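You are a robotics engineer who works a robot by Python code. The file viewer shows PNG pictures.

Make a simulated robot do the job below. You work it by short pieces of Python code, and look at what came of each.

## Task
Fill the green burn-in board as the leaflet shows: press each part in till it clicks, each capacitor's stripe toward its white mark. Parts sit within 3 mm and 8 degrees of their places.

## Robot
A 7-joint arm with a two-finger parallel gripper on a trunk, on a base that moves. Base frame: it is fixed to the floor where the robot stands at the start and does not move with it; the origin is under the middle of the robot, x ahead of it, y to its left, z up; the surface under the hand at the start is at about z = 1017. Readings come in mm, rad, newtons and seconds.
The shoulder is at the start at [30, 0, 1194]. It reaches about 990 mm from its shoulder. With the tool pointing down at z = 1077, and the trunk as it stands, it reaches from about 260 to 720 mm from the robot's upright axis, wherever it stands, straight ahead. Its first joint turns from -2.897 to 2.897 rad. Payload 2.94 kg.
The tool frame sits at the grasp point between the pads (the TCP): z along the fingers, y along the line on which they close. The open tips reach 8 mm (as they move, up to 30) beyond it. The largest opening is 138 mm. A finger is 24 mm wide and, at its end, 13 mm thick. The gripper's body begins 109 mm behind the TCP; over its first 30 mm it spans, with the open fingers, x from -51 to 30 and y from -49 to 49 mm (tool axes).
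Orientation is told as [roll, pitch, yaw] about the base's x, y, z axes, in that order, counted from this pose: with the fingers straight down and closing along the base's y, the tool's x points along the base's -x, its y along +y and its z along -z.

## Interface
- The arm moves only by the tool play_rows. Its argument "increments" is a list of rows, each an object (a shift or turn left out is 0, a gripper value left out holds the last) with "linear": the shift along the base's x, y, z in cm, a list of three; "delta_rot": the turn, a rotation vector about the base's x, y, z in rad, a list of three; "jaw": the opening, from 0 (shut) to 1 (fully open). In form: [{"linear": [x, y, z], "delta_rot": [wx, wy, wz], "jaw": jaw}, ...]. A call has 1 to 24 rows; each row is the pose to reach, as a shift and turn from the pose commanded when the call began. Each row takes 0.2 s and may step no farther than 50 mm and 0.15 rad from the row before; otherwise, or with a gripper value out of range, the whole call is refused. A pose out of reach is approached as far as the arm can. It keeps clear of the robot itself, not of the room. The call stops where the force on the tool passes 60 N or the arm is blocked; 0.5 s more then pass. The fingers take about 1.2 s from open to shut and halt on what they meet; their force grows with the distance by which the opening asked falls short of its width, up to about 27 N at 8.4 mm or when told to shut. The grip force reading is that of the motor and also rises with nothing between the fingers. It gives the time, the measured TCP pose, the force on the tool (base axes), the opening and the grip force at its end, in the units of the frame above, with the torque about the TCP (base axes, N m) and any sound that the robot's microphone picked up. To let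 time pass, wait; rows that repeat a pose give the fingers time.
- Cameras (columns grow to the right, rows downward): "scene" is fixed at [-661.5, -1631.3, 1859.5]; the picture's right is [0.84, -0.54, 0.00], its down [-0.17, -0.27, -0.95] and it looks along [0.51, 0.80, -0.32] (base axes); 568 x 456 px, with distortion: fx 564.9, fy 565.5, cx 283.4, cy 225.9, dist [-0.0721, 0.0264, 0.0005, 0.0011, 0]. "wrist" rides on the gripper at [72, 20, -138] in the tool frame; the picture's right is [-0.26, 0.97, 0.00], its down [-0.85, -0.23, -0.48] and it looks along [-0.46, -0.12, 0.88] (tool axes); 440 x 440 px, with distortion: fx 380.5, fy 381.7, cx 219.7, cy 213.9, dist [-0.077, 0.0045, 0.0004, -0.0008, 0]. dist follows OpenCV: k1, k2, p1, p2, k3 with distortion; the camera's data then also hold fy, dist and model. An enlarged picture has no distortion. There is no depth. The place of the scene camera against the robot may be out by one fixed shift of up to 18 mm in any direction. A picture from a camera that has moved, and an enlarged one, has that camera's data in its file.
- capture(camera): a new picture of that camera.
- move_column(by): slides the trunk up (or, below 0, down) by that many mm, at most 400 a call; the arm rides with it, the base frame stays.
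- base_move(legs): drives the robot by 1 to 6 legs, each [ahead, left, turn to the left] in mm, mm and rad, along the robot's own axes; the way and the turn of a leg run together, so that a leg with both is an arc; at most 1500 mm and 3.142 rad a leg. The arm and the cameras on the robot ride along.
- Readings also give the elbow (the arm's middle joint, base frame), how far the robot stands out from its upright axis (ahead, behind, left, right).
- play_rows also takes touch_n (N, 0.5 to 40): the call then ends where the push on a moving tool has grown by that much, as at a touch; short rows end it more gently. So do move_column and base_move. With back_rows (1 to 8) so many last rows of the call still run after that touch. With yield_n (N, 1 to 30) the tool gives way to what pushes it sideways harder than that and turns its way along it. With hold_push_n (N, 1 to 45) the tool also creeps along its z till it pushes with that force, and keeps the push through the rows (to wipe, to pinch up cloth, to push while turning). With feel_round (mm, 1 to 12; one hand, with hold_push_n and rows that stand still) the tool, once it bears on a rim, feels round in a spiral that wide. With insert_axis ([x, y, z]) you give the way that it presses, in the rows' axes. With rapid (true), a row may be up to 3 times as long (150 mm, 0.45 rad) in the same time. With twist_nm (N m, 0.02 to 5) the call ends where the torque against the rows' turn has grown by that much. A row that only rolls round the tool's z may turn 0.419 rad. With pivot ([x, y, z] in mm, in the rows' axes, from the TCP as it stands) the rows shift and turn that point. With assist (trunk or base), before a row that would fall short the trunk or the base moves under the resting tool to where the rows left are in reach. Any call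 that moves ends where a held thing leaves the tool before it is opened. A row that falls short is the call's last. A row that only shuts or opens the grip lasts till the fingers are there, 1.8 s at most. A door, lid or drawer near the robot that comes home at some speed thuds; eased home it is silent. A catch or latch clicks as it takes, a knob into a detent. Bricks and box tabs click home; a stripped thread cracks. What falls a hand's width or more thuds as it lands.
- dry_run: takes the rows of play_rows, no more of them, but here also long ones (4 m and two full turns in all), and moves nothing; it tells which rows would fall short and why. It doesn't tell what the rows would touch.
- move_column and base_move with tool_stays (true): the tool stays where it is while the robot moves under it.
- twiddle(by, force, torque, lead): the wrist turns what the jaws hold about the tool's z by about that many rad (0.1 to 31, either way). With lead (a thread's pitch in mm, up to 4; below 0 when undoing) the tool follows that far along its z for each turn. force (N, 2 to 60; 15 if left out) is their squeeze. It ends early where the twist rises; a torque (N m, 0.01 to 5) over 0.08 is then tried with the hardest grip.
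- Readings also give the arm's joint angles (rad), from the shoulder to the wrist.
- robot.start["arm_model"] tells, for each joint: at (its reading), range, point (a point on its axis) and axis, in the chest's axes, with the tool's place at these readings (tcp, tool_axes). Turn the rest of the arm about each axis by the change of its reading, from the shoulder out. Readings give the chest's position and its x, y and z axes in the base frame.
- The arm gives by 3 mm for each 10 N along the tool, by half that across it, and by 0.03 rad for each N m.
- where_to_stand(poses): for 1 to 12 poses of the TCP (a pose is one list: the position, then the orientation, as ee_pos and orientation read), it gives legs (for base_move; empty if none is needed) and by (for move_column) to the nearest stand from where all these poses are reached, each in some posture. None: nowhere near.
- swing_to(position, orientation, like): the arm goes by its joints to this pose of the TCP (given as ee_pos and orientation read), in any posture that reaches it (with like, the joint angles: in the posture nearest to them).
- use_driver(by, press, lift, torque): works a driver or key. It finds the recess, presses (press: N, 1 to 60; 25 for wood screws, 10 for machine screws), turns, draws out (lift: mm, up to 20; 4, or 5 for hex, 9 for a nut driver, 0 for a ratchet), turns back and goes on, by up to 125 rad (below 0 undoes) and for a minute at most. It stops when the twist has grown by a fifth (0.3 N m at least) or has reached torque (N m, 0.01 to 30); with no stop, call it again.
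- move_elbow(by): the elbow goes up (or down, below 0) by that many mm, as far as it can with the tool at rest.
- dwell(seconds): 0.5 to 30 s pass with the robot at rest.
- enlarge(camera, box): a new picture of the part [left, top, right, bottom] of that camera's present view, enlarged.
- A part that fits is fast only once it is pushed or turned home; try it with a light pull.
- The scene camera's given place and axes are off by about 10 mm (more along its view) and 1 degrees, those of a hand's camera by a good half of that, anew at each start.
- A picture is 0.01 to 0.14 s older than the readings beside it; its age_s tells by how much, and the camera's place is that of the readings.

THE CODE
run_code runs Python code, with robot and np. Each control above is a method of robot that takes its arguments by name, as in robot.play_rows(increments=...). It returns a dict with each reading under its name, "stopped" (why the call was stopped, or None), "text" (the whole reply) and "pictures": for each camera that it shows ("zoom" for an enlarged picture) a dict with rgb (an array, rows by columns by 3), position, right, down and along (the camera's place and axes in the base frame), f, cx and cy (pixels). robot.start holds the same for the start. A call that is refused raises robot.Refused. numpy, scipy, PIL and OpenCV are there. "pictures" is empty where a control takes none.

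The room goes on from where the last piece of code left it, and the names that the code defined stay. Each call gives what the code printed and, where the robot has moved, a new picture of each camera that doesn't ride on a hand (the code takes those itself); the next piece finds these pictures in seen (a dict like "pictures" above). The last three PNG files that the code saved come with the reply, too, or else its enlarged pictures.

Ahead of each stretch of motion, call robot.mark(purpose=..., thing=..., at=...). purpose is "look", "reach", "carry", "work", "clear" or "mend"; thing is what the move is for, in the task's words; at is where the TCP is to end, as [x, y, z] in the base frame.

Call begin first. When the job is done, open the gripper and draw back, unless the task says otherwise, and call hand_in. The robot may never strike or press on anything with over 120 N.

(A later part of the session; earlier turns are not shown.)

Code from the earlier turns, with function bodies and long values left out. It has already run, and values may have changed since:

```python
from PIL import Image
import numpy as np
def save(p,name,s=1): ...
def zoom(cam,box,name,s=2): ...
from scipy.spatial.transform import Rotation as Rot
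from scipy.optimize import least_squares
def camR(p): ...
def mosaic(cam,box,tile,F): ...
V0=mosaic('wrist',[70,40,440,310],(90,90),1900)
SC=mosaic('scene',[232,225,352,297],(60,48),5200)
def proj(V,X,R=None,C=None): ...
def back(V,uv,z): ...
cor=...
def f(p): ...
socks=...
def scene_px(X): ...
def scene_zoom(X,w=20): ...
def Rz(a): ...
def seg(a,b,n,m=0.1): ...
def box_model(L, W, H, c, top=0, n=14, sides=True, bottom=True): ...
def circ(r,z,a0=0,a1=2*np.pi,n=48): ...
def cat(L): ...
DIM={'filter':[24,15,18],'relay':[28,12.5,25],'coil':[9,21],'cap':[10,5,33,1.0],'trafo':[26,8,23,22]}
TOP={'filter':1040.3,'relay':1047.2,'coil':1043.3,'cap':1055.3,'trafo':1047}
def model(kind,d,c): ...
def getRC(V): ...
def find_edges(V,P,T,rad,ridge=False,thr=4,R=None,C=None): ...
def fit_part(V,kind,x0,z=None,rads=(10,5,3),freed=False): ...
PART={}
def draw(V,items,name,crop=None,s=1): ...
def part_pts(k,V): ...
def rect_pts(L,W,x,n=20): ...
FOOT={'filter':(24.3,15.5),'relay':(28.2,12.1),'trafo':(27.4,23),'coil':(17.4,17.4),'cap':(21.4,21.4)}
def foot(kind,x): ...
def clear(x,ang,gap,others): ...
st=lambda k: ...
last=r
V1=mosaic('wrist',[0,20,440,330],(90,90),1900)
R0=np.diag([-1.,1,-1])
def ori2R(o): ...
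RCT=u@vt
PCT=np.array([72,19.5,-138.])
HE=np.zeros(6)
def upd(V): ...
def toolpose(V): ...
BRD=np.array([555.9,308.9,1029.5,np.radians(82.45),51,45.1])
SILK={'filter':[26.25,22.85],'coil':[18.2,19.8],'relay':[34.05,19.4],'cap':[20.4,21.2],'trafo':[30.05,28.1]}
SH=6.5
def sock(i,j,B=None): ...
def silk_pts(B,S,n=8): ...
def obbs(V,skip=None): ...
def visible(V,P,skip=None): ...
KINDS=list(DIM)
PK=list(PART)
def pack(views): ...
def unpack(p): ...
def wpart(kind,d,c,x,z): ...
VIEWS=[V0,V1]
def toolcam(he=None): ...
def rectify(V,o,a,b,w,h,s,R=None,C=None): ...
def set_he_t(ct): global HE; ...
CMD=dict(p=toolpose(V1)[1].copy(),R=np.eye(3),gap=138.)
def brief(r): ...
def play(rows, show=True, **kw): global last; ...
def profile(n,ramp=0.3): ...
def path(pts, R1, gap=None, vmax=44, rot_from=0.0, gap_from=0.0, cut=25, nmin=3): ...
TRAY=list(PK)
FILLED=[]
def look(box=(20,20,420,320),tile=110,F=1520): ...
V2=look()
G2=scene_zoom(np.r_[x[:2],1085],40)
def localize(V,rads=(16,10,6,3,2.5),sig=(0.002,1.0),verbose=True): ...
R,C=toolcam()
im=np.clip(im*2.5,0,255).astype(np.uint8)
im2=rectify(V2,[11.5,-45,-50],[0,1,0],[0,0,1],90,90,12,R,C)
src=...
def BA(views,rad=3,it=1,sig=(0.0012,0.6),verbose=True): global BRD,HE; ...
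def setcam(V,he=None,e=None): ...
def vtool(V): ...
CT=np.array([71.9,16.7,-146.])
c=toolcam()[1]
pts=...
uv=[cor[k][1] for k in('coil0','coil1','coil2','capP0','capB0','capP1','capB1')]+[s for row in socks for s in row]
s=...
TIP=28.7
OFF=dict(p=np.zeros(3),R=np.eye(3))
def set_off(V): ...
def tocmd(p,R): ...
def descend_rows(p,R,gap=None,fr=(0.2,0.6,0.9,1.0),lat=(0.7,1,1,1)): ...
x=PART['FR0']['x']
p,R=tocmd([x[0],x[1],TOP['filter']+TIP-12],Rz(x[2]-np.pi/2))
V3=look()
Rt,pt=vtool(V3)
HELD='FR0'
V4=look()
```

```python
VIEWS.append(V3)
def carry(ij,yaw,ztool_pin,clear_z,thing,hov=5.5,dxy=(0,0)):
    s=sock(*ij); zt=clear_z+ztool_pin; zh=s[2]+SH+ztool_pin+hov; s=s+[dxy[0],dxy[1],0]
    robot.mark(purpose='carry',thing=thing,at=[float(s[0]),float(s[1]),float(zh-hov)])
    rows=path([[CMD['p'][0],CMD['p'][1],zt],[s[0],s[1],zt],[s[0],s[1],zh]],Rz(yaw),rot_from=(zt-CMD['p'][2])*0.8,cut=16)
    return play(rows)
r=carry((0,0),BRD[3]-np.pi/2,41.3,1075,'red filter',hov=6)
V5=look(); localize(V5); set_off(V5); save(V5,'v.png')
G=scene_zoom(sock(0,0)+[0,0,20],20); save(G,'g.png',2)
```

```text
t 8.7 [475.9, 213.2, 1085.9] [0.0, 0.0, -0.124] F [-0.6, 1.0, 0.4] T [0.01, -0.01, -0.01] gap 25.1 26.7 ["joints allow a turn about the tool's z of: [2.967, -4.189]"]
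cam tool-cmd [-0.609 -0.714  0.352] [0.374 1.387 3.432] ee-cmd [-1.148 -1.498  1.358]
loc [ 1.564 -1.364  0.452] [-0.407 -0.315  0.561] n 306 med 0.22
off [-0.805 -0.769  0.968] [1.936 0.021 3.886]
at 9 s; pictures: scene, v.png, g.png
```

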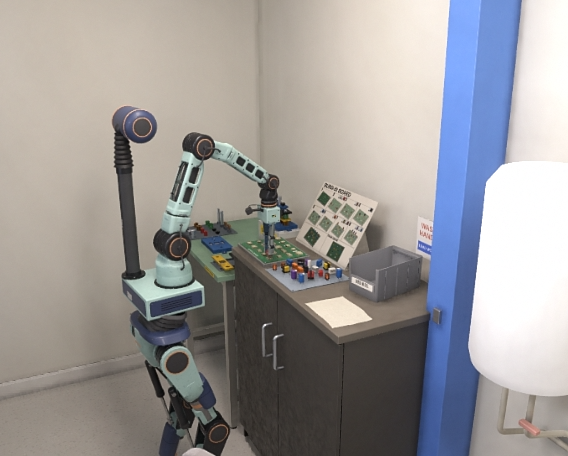

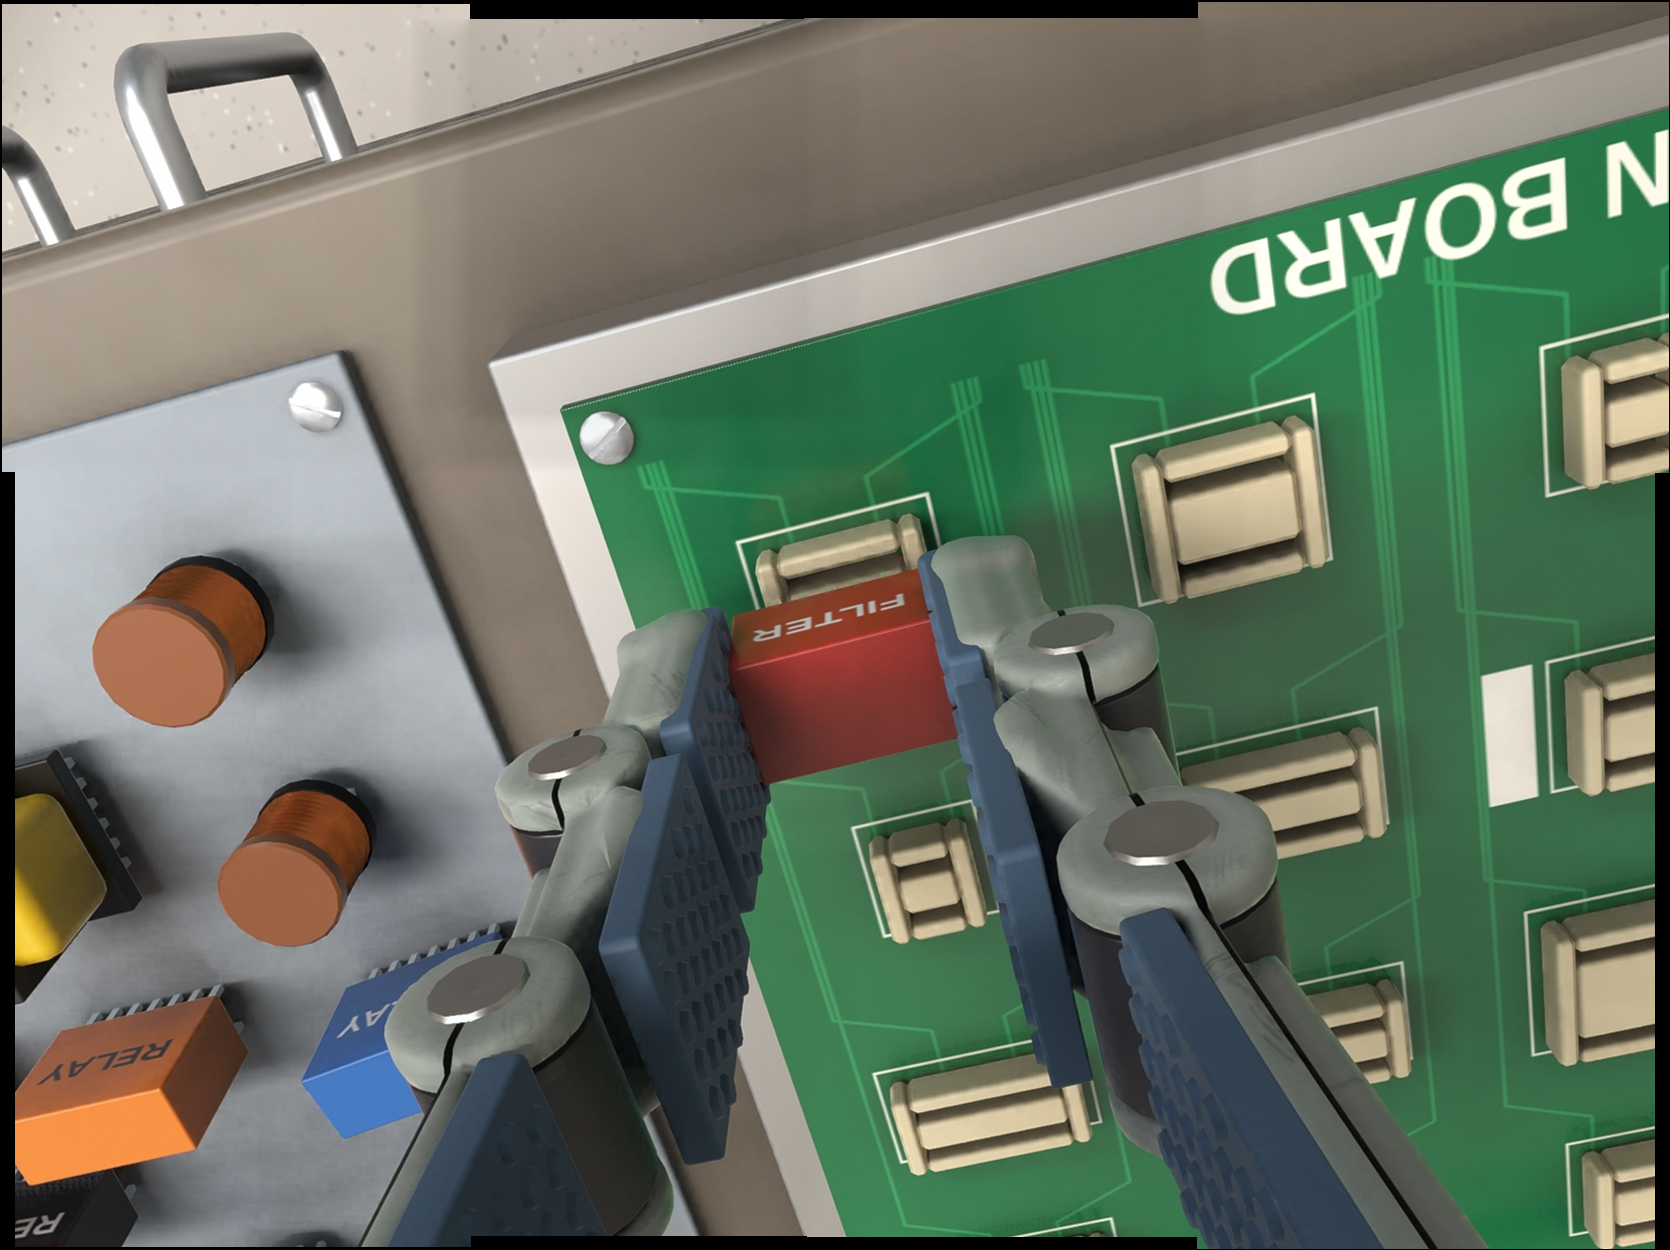

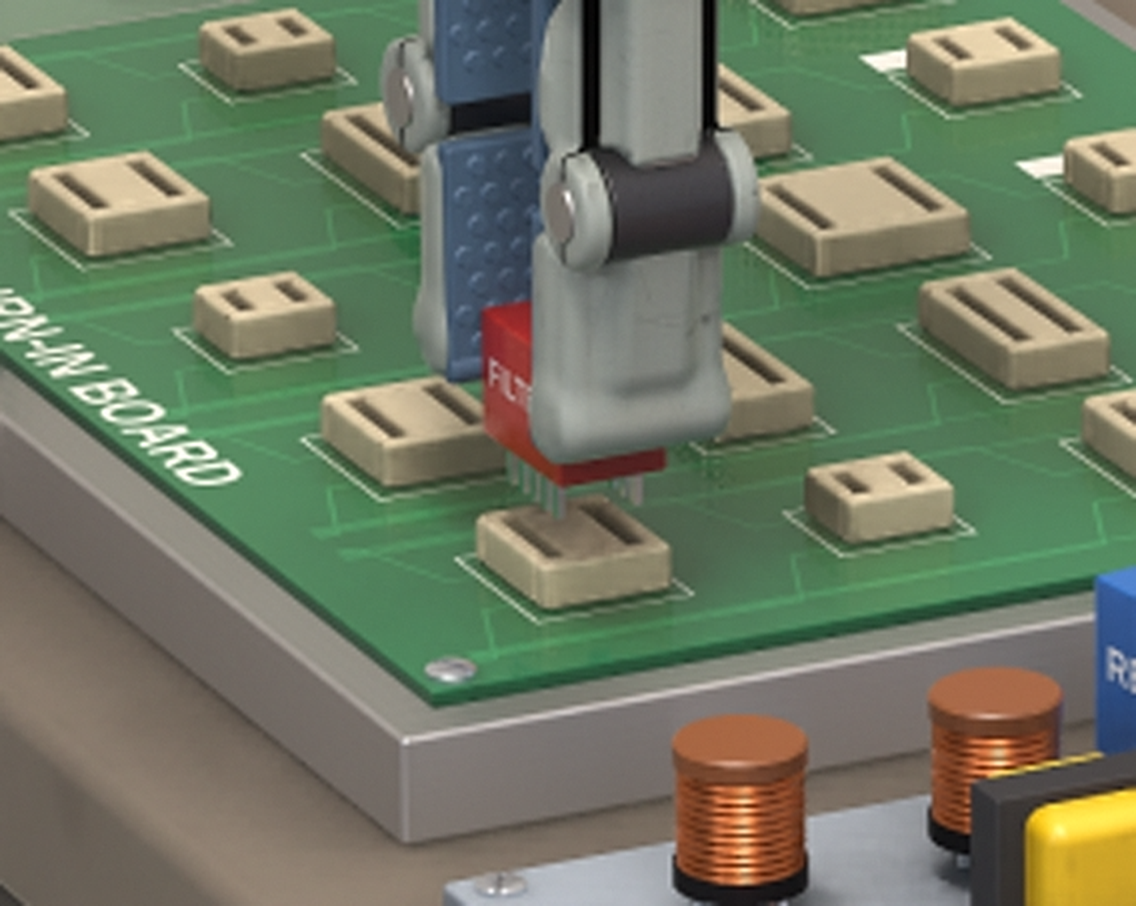

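```python
VIEWS.append(V5)
for rad in (3,2.5): BA(VIEWS,rad,verbose=rad<3)
set_off(V5)
def held_pose(h,alpha): return Rot.from_rotvec(h[3:]).as_matrix()@R0@Rz(alpha),h[:3]
def finger_vis(P,C,g,m=0.9):
    ok=np.ones(len(P),bool)
    for s in(-1,1):
        for c,hs in(([0,s*(g/2+7),TIP-60],[12+m,7+m,60+m]),([0,s*(g/2+11),TIP-85],[16,11,55])):
            o=C-np.array(c);d=P-C;d=np.where(np.abs(d)<1e-9,1e-9,d);hs=np.array(hs);t1=(-hs-o)/d;t2=(hs-o)/d;tn=np.minimum(t1,t2).max(1);tf=np.maximum(t1,t2).min(1)
            ok&=~((tn<tf)&(tn<1)&(tf>0))
    return ok
def toolview(V,Vw):
    Rt,pt=vtool(Vw); U=dict(V); U['R']=Rt.T@V['R'];U['C']=Rt.T@(V['C']-pt); return U
def fit_held(V,G,kind,alpha,h0,rads=(14,8,4,3),sd=(2,0.3,0.5,0.01,0.03,0.02)):
    Us=[toolview(V,V)]+([toolview(G,V)] if G is not None else []); h=np.array(h0,float)
    for rad in rads:
        O=[]
        for U in Us:
            if U['cam']=='scene' and rad>5: continue
            R,t=held_pose(h,alpha); P,T=model(kind,DIM[kind],R.T@(U['C']-t)); v=finger_vis(P@R.T+t,U['C'],V['gap'])
            if v.sum()<3: continue
            q,n,ok=find_edges(U,P[v]@R.T+t,T[v]@R.T,rad,thr=2.5); O.append((U,P[v][ok],q[ok],n[ok]))
        def f(h):
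            R,t=held_pose(h,alpha); return np.concatenate([((proj(U,P@R.T+t)-q)*n).sum(1)*(1 if U['cam']=='wrist' else 0.3) for U,P,q,n in O]+[(h-h0)/sd*0.7])
        s=least_squares(f,h,loss='soft_l1',f_scale=max(0.7,rad*0.15),x_scale=[1]*3+[.01]*3);h=s.x
    print('held',h[:3],'deg',np.degrees(h[3:]),'n',[len(o[1]) for o in O],'med',round(np.median(np.abs(s.fun)),2),'p90',round(np.percentile(np.abs(s.fun),90),2))
    return h
def overlay(V,G,kind,alpha,h,ij,name='o.png'):
    Rt,pt=vtool(V); R,t=held_pose(h,alpha); Rw=Rt@R;tw=Rt@t+pt; ims=[]
    for U,hw in((V,230),(G,115)):
        if U is None: continue
        P=model(kind,DIM[kind],Rw.T@(U['C']-tw))[0]@Rw.T+tw; c=proj(U,tw-[0,0,18])[0].astype(int); H_,W_=U['rgb'].shape[:2]
        c=np.clip(c,hw,[W_-hw,H_-hw]); draw(U,[P],'/tmp/t.jpg',crop=(c[0]-hw,c[1]-hw,c[0]+hw,c[1]+hw),s=345/hw); ims.append(np.array(Image.open('/tmp/t.jpg')))
    Image.fromarray(np.hstack(ims)).save(name)
G['R']=SC['R'];G['C']=SC['C']
h0=np.array([-0.2,0,18.05,0,0,0])
h=fit_held(V5,None,'filter',np.pi/2,h0); h=fit_held(V5,G,'filter',np.pi/2,h0); overlay(V5,G,'filter',np.pi/2,h,(0,0))
ex=Rz(BRD[3])[:,0];ey=Rz(BRD[3])[:,1]
ims=[rectify(V,sock(*ij)+[0,0,6.5]-ex*16+ey*16,ex,-ey,32,32,14) for V,ij in((V0,(0,0)),(V1,(0,0)),(V5,(0,1)),(V1,(0,4)))]
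ims2=[rectify(V,sock(*ij)+[0,0,6.5]-ex*16+ey*16,ex,-ey,32,32,14) for V,ij in((V1,(0,2)),(V1,(1,1)),(V1,(1,2)),(V1,(2,2)))]
Image.fromarray(np.vstack([np.hstack(ims),np.hstack(ims2)])).save('s.png')
```

```text
med 0.1956932660287497 HE [ 0.673  4.029 -1.361] cam [  71.928   16.708 -146.   ] BRD [ 558.779  308.83  1030.777    1.443   51.847   45.9  ] 82.68251644515794
bad [(1, 'RK0', 1.12), (1, 'TR', 0.9), (2, 'RB0', 2.02), (2, 'RO1', 1.85), (3, 'TY1', 1.39), (3, 'TR', 1.16), (3, 'CP1', 0.8), (4, 'FR1', 1.06), (4, 'RB0', 1.3)]
E [[  0.156   0.901  -0.059  -0.329   0.069  -0.102]
 [  0.259   1.188   1.908   0.276  -0.19   -0.091]
 [ -1.059   0.423  -1.042   0.203   0.39   -0.006]
 [ 12.478  -4.332 -10.489  -7.062  -2.834   5.656]
 [ -1.351  -0.61   -1.32    0.034  -0.155  -0.37 ]
 [  0.948  -0.218   0.518  -0.183  -0.111   0.567]]
off [-0.747 -0.651  0.91 ] [1.321 1.168 3.951]
held [-1.143  0.    19.394] deg [ 0.009  0.382 -0.162] n [34] med 0.08 p90 0.15
held [-0.923  0.229 18.874] deg [ 0.23   0.337 -0.047] n [34, 22] med 0.31 p90 0.43
at 9 s; pictures: o.png, s.png
```

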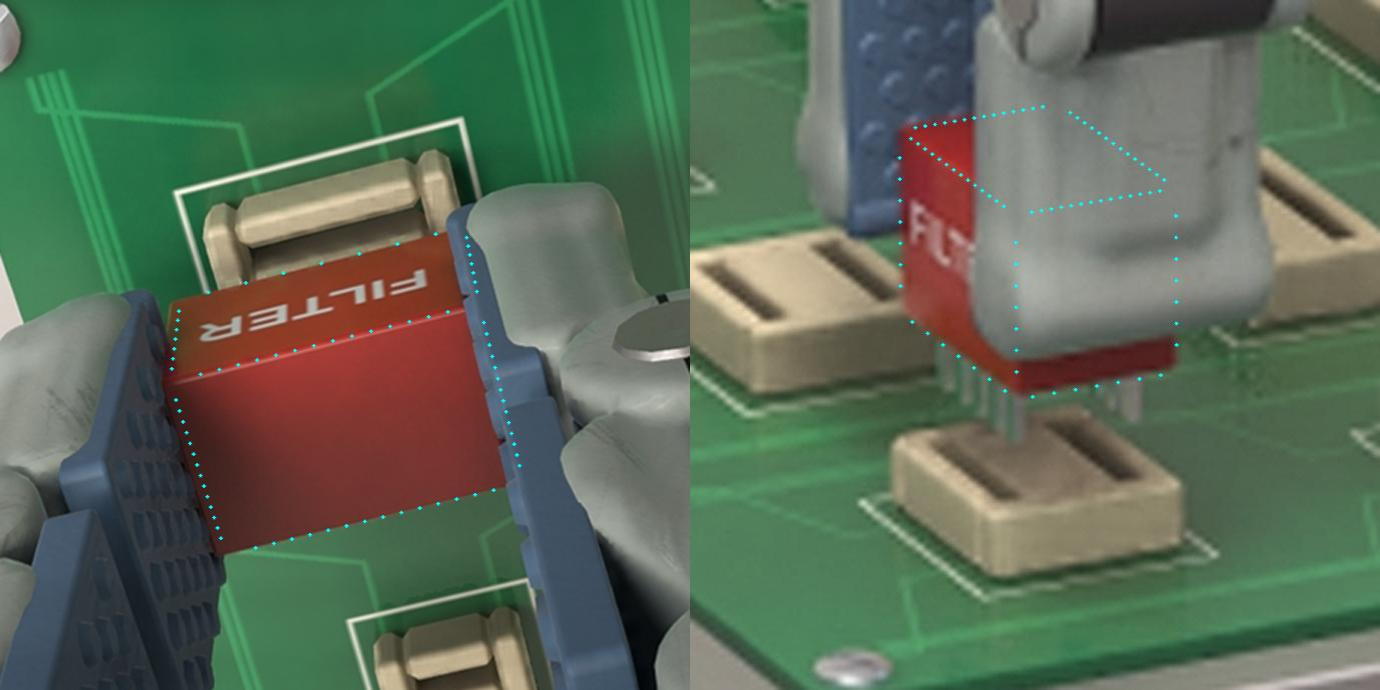

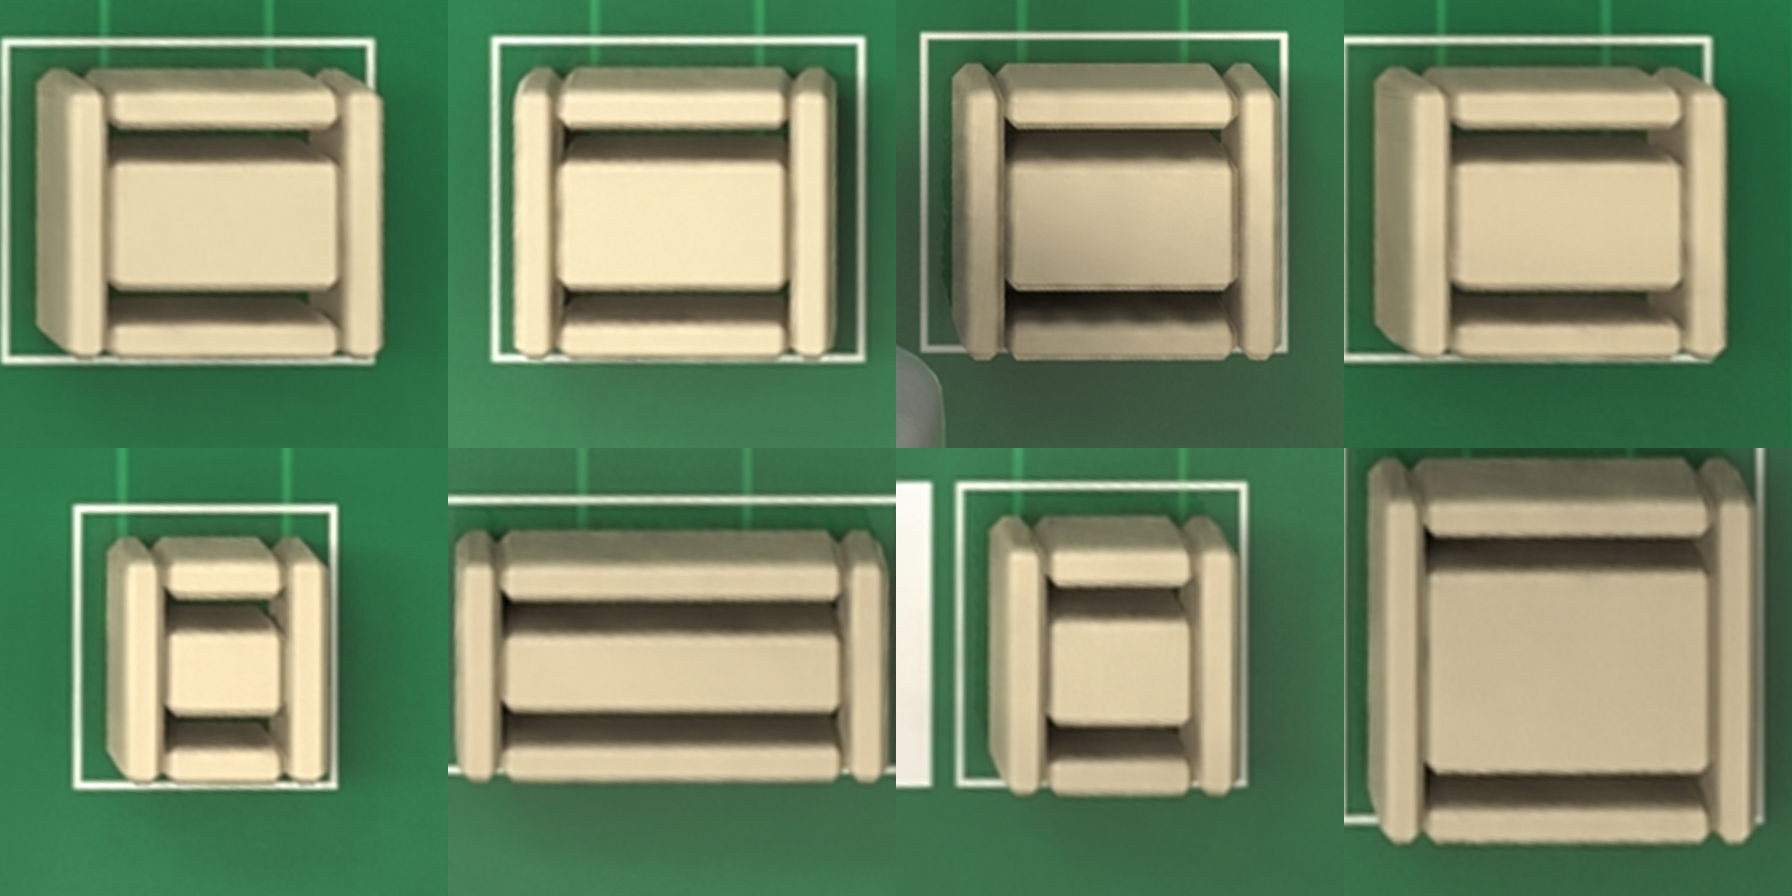

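```python
def finger_vis(P,C,g,m=0.9):
    ok=np.ones(len(P),bool); wr=np.linalg.norm(C)<400
    for s in(-1,1):
        my=-2.2 if (wr and s<0) else m
        for c,hs in(([0,s*(g/2+7),TIP-60],[12+m,7+my,60+m]),([0,s*(g/2+13),TIP-85],[16,9,55])):
            o=C-np.array(c);d=P-C;d=np.where(np.abs(d)<1e-9,1e-9,d);hs=np.array(hs);t1=(-hs-o)/d;t2=(hs-o)/d;tn=np.minimum(t1,t2).max(1);tf=np.maximum(t1,t2).min(1)
            ok&=~((tn<tf)&(tn<1)&(tf>0))
    return ok
h0=np.array([-0.2,-0.6,18.05,0,0,0])
for V in (V3,V4,V5):
    h0[1]=-1.3 if V is V3 else -0.6
    fit_held(V,None,'filter',np.pi/2,h0,sd=(2,1,3,.003,.02,.02)); fit_held(V,None,'filter',np.pi/2,h0,sd=(2,1,0.1,.003,.02,.02))
Rt,pt=vtool(V3); print('part in tool',(np.r_[PART['FR0']['x'][:2],TOP['filter']]-pt)@Rt,DIM['filter'],TOP)
h=fit_held(V5,G,'filter',np.pi/2,h0,sd=(2,1,0.3,.003,.02,.02)); overlay(V5,G,'filter',np.pi/2,h,(0,0))
draw(V3,[part_pts(k,V3) for k in PK],'v.png',crop=(100,200,1100,1150),s=1.5)
```

```text
held [-0.393 -1.306 17.681] deg [-0.217  1.687  0.417] n [76] med 0.33 p90 1.11
held [-0.52  -1.332 17.946] deg [-0.147  1.787  0.36 ] n [76] med 0.36 p90 1.08
held [-0.371 -0.43  17.964] deg [-0.022 -0.686 -0.24 ] n [56] med 0.09 p90 1.15
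held [-0.403 -0.46  18.041] deg [-0.017 -0.687 -0.215] n [56] med 0.11 p90 1.23
held [-1.21  -0.74  19.546] deg [ 0.038  0.439 -0.211] n [55] med 0.11 p90 1.39
held [-0.803 -0.588 18.58 ] deg [ 0.035  0.401 -0.205] n [55] med 0.46 p90 1.89
part in tool [-0.384 -1.336 17.978] [24.813 15.83  17.564] {'filter': 1040.6204190631013, 'relay': 1047.6401972636543, 'coil': 1042.5126033834638, 'cap': 1054.9894877137117, 'trafo': 1048.4680038722088}
held [-0.819 -0.611 18.62 ] deg [ 0.072  0.372 -0.145] n [55, 22] med 0.44 p90 0.95
at 9 s; pictures: o.png, v.png
```

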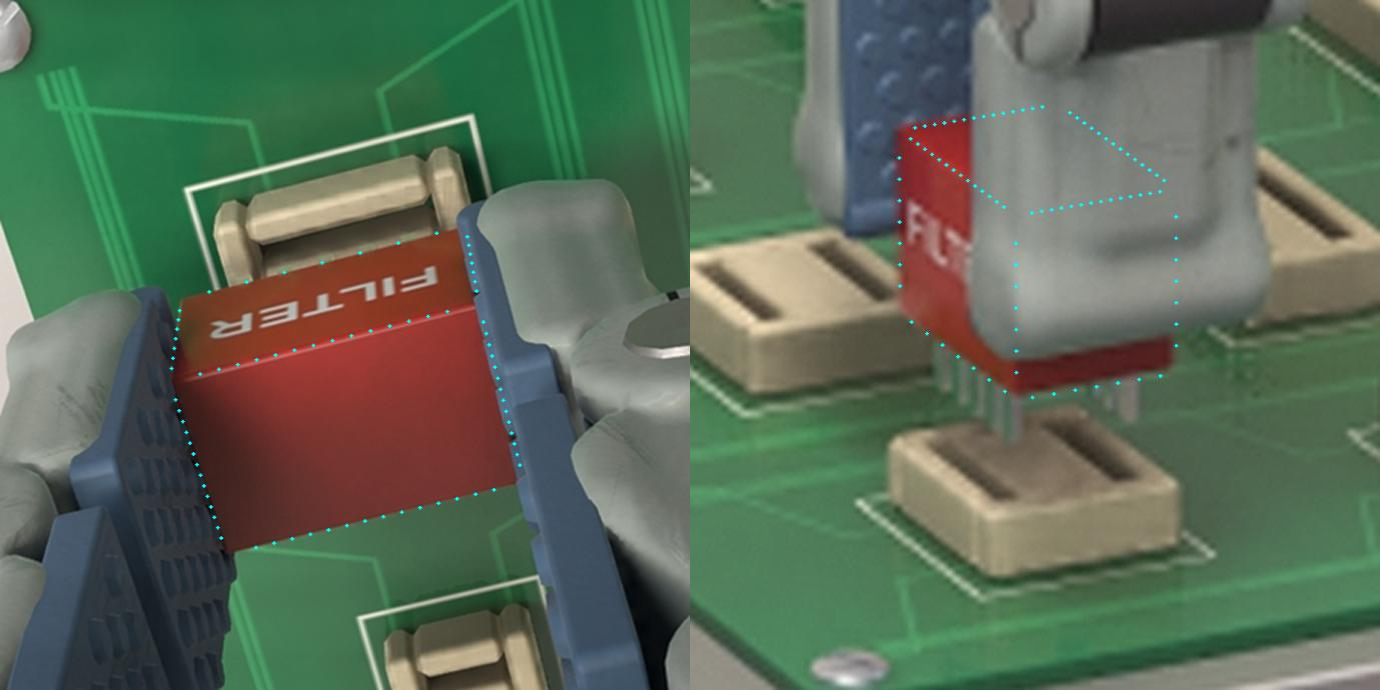

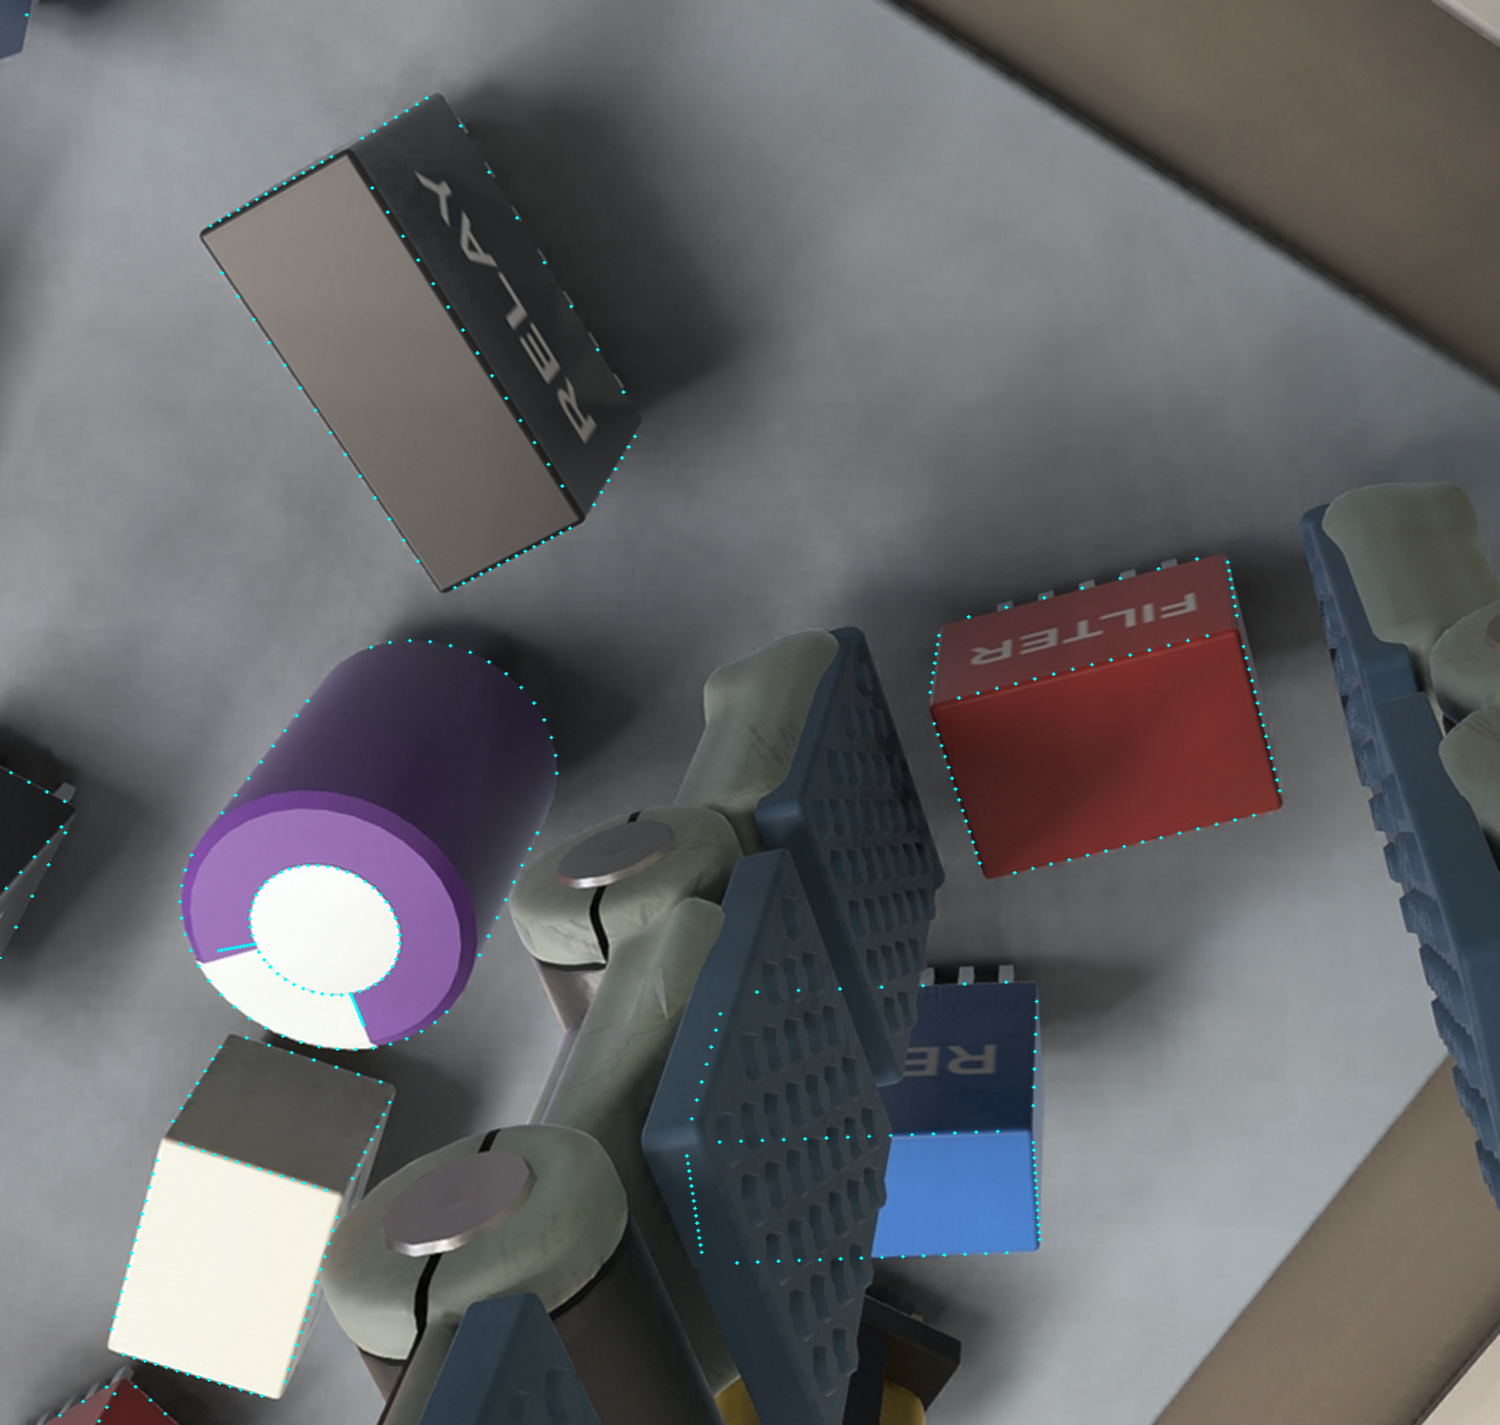

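```python
PIN=5.5
BODY={'filter':17.6,'relay':24.6,'coil':19.6,'cap':32.1,'trafo':25.5}
def part_state(V,kind,alpha,h,ij,ang):
    Rt,pt=vtool(V); R,t=held_pose(h,alpha); Rw=Rt@R; tip=Rt@t+pt-Rw[:,2]*(BODY[kind]+PIN); d=tip-sock(*ij)-[0,0,SH]
    rot=Rot.from_matrix(Rw@Rz(ang).T).as_rotvec(); print('pins-socket',d,'rot deg',np.degrees(rot)); return d,rot
def place_cmd(kind,alpha,h,ij,ang,dz):
    R,t=held_pose(h,alpha); Rt=Rz(ang)@R.T; p=sock(*ij)+[0,0,SH+PIN+BODY[kind]+dz]-Rt@t
    return tocmd(p,Rt@R0.T)
h=np.array([-0.5,-0.5,18.1,0,0,-0.003])
part_state(V5,'filter',np.pi/2,h,(0,0),BRD[3])
p,R=place_cmd('filter',np.pi/2,h,(0,0),BRD[3],1.2)
r=play(descend_rows(p,R,fr=(0.6,1),lat=(1,1)))
V6=look(); localize(V6); set_off(V6); part_state(V6,'filter',np.pi/2,h,(0,0),BRD[3])
G=scene_zoom(sock(0,0)+[0,0,20],20); overlay(V6,G,'filter',np.pi/2,h,(0,0))
```

```text
pins-socket [-0.595 -1.207  6.974] rot deg [0.076 0.067 0.405]
t 9.4 [478.5, 214.4, 1080.6] [0.001, -0.001, -0.135] F [0.4, 0.4, -0.2] T [-0.01, 0.0, -0.05] gap 25.1 26.6 ["joints allow a turn about the tool's z of: [2.967, -4.189]"]
cam tool-cmd [ 0.219 -0.311  0.289] [ 1.287  0.366 -0.789] ee-cmd [ 0.902 -1.562  1.833]
loc [1.779 1.97  1.931] [ 0.333 -0.066  1.046] n 283 med 0.2
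off [0.314 0.016 1.153] [3.065 2.338 1.141]
pins-socket [1.011 0.737 1.442] rot deg [ 0.1    0.067 -0.161]
at 9 s; pictures: scene, o.png
```

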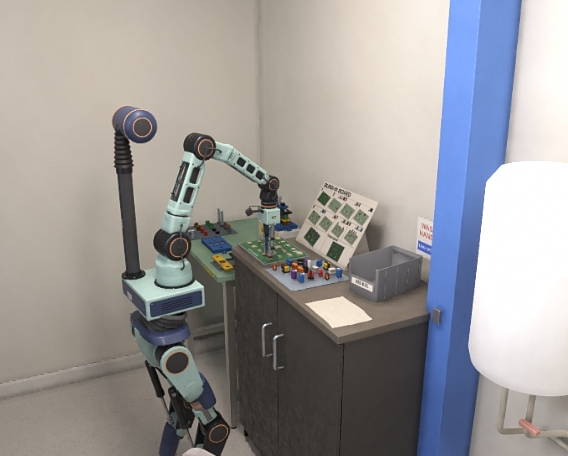

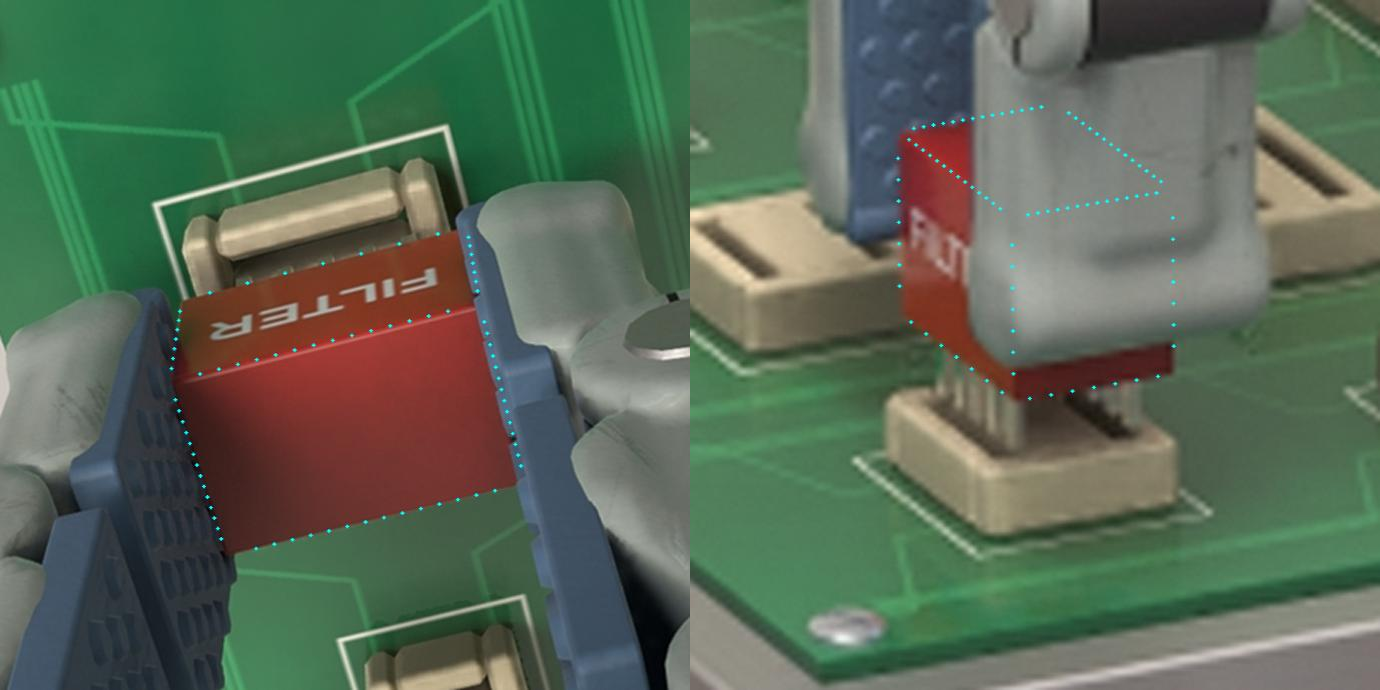

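```python
rows=[(*place_cmd('filter',np.pi/2,h,(0,0),BRD[3],dz),None) for dz in(0.9,-0.3,-1.8)]
r=play(rows)
V6=look(); localize(V6); set_off(V6); part_state(V6,'filter',np.pi/2,h,(0,0),BRD[3])
G=scene_zoom(sock(0,0)+[0,0,20],20); overlay(V6,G,'filter',np.pi/2,h,(0,0))
```

```text
t 10.5 [477.7, 215.2, 1076.9] [0.001, 0.001, -0.135] F [-0.7, -0.6, -0.1] T [0.01, 0.02, 0.01] gap 25.1 26.1 ["joints allow a turn about the tool's z of: [2.967, -4.189]"]
cam tool-cmd [ 0.582 -0.466  0.438] [ 2.994  2.918 -3.833] ee-cmd [ 1.163 -0.095  1.376]
loc [1.596 2.14  2.224] [0.361 0.693 1.057] n 274 med 0.21
off [0.689 0.614 1.306] [ 4.583  5.064 -1.609]
pins-socket [ 0.26   0.659 -1.649] rot deg [ 0.087  0.156 -0.157]
at 10 s; pictures: scene, o.png
```

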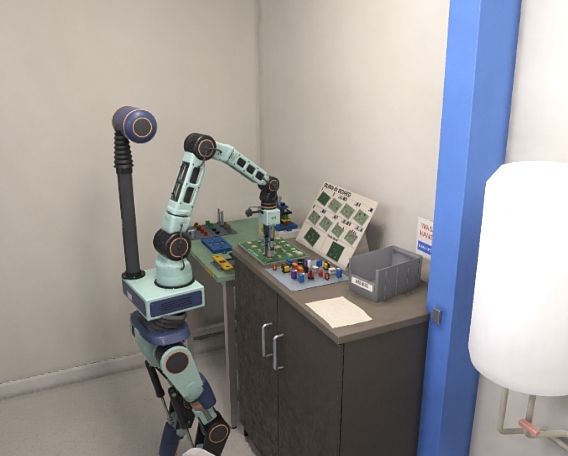

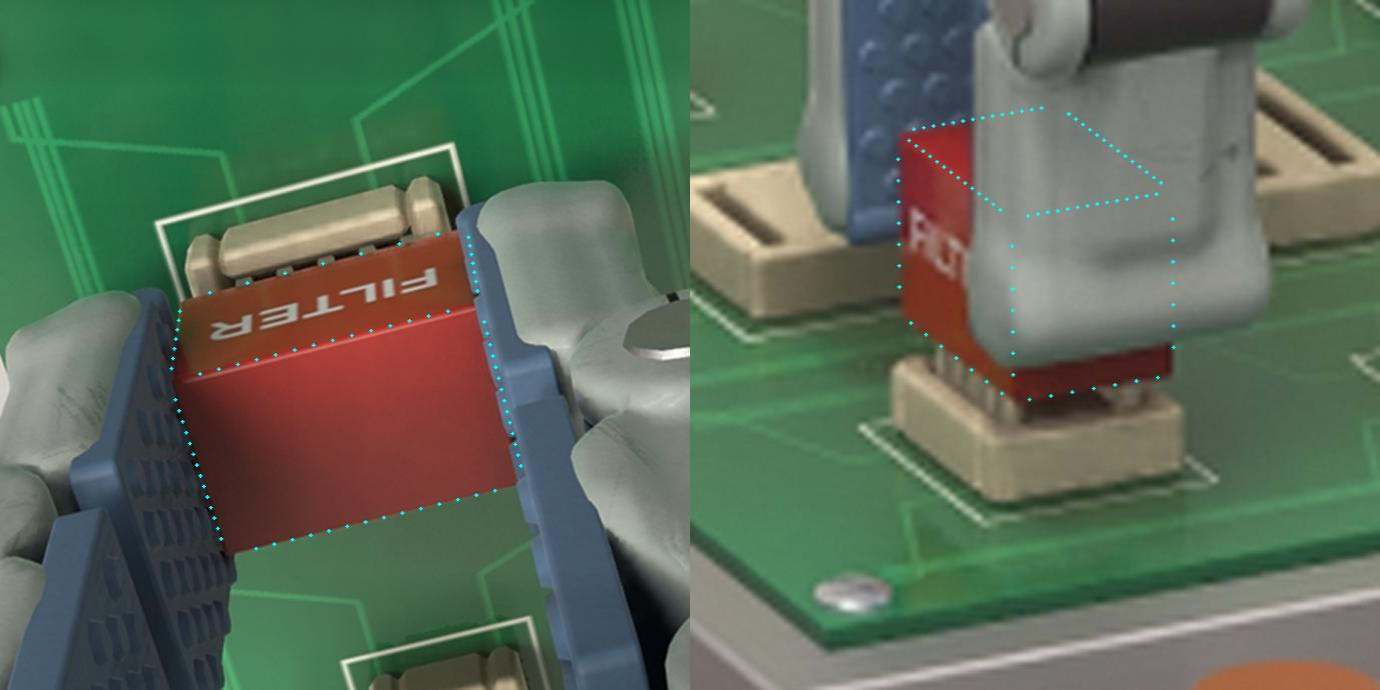

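```python
p,R=place_cmd('filter',np.pi/2,h,(0,0),BRD[3],-PIN)
robot.mark(purpose='work',thing='press the red filter in till it clicks',at=[float(v) for v in p])
R=CMD['R']
r=play([(p+[0,0,dz],R,None) for dz in(1.5,-0.5,-2.5,-4)])
V6=look(); localize(V6); set_off(V6); 
G=scene_zoom(sock(0,0)+[0,0,20],20); h2=fit_held(V6,G,'filter',np.pi/2,h,sd=(2,1,1,.003,.02,.02)); part_state(V6,'filter',np.pi/2,h2,(0,0),BRD[3]); overlay(V6,G,'filter',np.pi/2,h2,(0,0))
```

```text
t 11.4 [477.7, 214.7, 1074.8] [0.006, -0.003, -0.135] F [-1.1, -1.3, 14.1] T [0.07, 0.08, -0.02] gap 25.1 26.7 ["joints allow a turn about the tool's z of: [2.967, -4.189]", 'heard: snap']
cam tool-cmd [0.872 1.142 4.73 ] [ 8.366  0.131 -2.817] ee-cmd [1.537 0.002 7.129]
loc [0.283 0.869 0.027] [-0.139 -0.473  1.697] n 283 med 0.21
off [0.606 0.712 6.359] [ 8.648  1.001 -2.794]
held [ 0.714  0.163 15.116] deg [-0.206  3.723 -0.307] n [55, 7] med 0.13 p90 1.23
pins-socket [-2.623  1.409 -1.413] rot deg [ 1.011  3.587 -0.08 ]
at 11 s; pictures: scene, o.png
```

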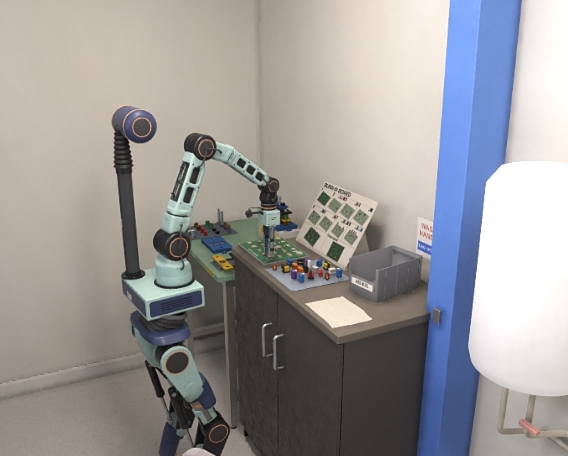

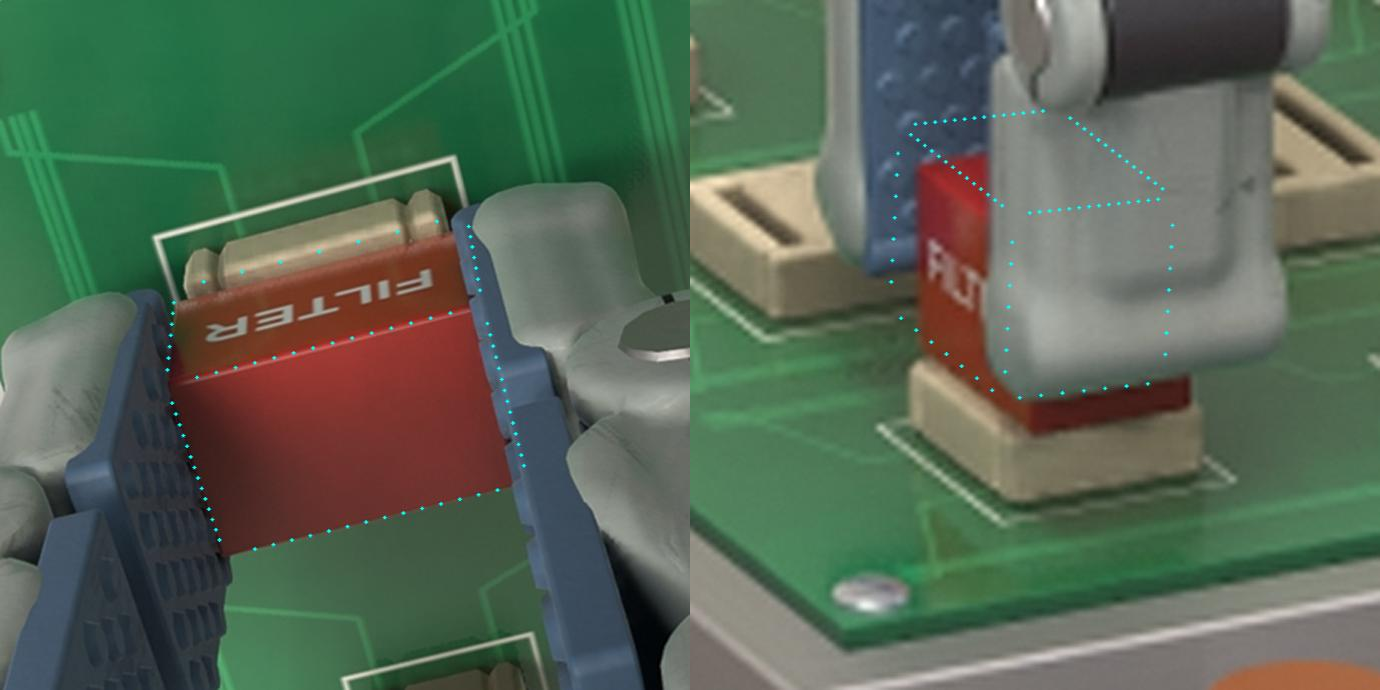

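```python
SH=7.5
p=CMD['p'].copy();R=CMD['R']
r=play([(p+[0,0,dz],R,None) for dz in(4,6)])
V6=look(); localize(V6); set_off(V6); part_state(V6,'filter',np.pi/2,h,(0,0),BRD[3])
```

```text
t 12.0 [477.7, 214.7, 1074.9] [0.008, -0.001, -0.134] F [0.0, 2.6, 0.1] T [0.15, -0.08, 0.0] gap 25.1 26.0 ["joints allow a turn about the tool's z of: [2.967, -4.189]"]
cam tool-cmd [ 0.899  0.656 -0.52 ] [10.242  1.549 -2.027] ee-cmd [1.537 0.002 1.229]
loc [0.115 0.561 0.39 ] [-0.177 -0.069  0.93 ] n 276 med 0.21
off [0.65  0.63  0.368] [10.356  2.112 -1.64 ]
pins-socket [-0.031  0.316 -5.441] rot deg [ 0.418 -0.012 -0.16 ]
at 12 s; pictures: scene, 212_zoom.png, 213_zoom.png, 214_zoom.png
```

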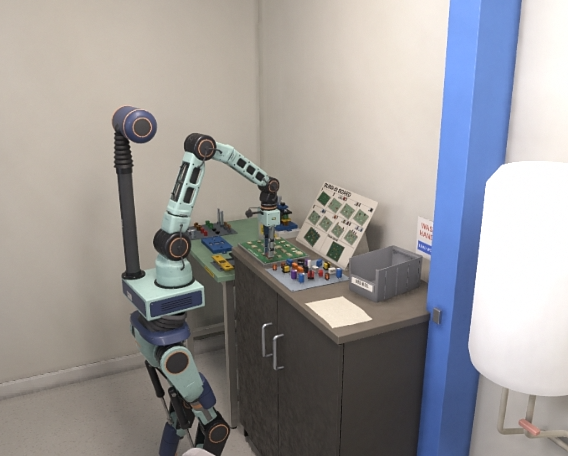

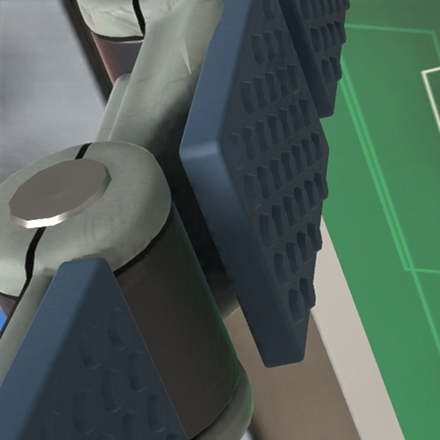

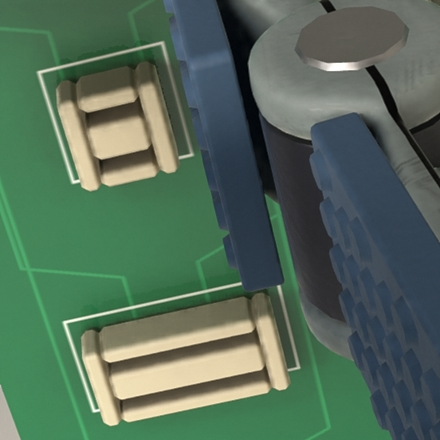

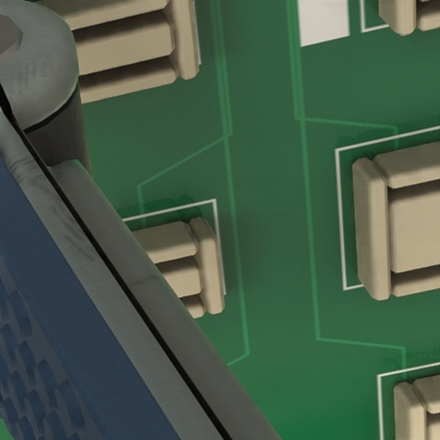

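```python
FOOT.update({'filter':(24.8,15.8),'relay':(28.7,12.4),'trafo':(27.8,23.5),'coil':(17.8,17.8),'cap':(21.8,21.8)})
NAME={'FR':'red filter','FW':'white filter','L':'coil','RK':'black relay','RB':'blue relay','RO':'orange relay','TY':'yellow transformer','TR':'red transformer','CP':'purple capacitor','CB':'blue capacitor'}
nm=lambda k:NAME[k.rstrip('012')]
r=play([(CMD['p']+[0,0,1.4],CMD['R'],None)])
def release(gap,k,ij):
    global HELD
    robot.mark(purpose='clear',thing=nm(k),at=[float(v) for v in CMD['p']])
    play([(CMD['p'],CMD['R'],gap)]); HELD=None; FILLED.append(ij)
def reach(k,yaw,gap,depth,clear_z,dx=0,hov=None):
    x=PART[k]['x'];top=TOP[PART[k]['kind']]; g=np.r_[x[:2],top+TIP-depth]-Rz(yaw)@R0@[dx,-0.5,0]
    robot.mark(purpose='reach',thing=nm(k),at=[float(v) for v in g])
    zt=clear_z+TIP; zh=(top+14 if hov is None else hov)+TIP; up=zt-CMD['p'][2]
    return play(path([[CMD['p'][0],CMD['p'][1],zt],[g[0],g[1],zt],[g[0],g[1],zh]],Rz(yaw),gap=gap,rot_from=up*0.8,gap_from=up,cut=14))
def small(V,name='v.png',s=0.5): save(V,name,s)
if r['ft_force'][2]<-1.5:
    release(35,'FR0',(0,0))
    yaw=PART['FW1']['x'][2]-np.pi/2
    reach('FW1',yaw,34,12,1078)
    V7=look(); localize(V7); set_off(V7); small(V7)
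    save(scene_zoom(sock(0,0)+[0,0,20],20),'g.png')
```

```text
t 12.3 [477.8, 214.7, 1074.9] [0.006, 0.0, -0.133] F [-0.9, 1.8, -1.5] T [0.15, -0.04, 0.01] gap 25.1 26.2 ["joints allow a turn about the tool's z of: [2.967, -4.189]"]
at 12 s; pictures: scene
```

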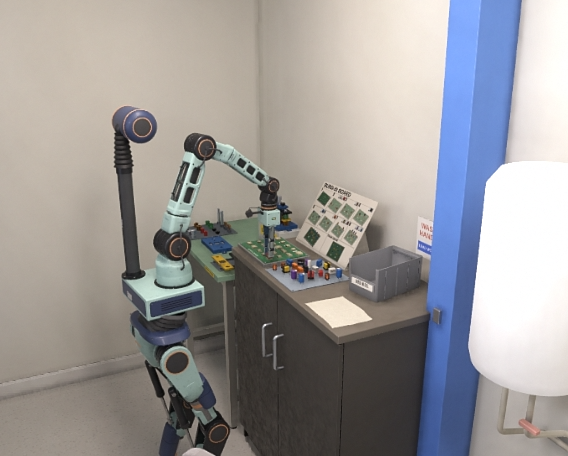

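```python
def brief(r):
    ex=[l for l in r['text'].split('\n') if l.split(':')[0] not in('t','ee_pos','orientation','ft_force','torque','finger_gap','grasp_force','joint angles','elbow','trunk travel left (down, up)','robot x, y, heading','stands out','chest position','chest axes') and not l.startswith('joints allow')]
    print('t',r['t'],r['ee_pos'],'F',r['ft_force'],'gap',r['finger_gap'],r['grasp_force'],ex)
def look(box=(20,20,420,320),tile=110,F=1520):
    V=mosaic('wrist',list(box),(tile,tile),F); V.update(tray=list(TRAY),filled=list(FILLED),held=HELD,gap=last['finger_gap'],ee=np.array(last['ee_pos']),ori=np.array(last['orientation']),cmd=dict(CMD),q=np.array(last['joint angles'])); upd(V)
    return V
release(35,'FR0',(0,0))
yaw=PART['FW1']['x'][2]-np.pi/2
reach('FW1',yaw,34,12,1078)
V7=look(); localize(V7); set_off(V7); small(V7)
save(scene_zoom(sock(0,0)+[0,0,20],20),'g.png'); print(last['joint angles'])
```

```text
t 12.9 [475.9, 214.3, 1075.2] F [0.0, 0.3, 0.3] gap 35.3 0.1 ['mean force: [-0.87, 0.72, -1.0]']
t 16.3 [613.4, -30.2, 1081.9] F [0.4, -0.2, 0.5] gap 35.3 0.0 []
loc [-5.588 -2.411  5.496] [-1.278  0.938  0.718] n 533 med 0.64
off [ 0.876  2.421 -1.35 ] [-2.778 -1.312  4.284]
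[0.15, 0.754, -0.363, 1.185, 0.26, 1.248, 1.265]
at 16 s; pictures: scene, v.png, g.png
```

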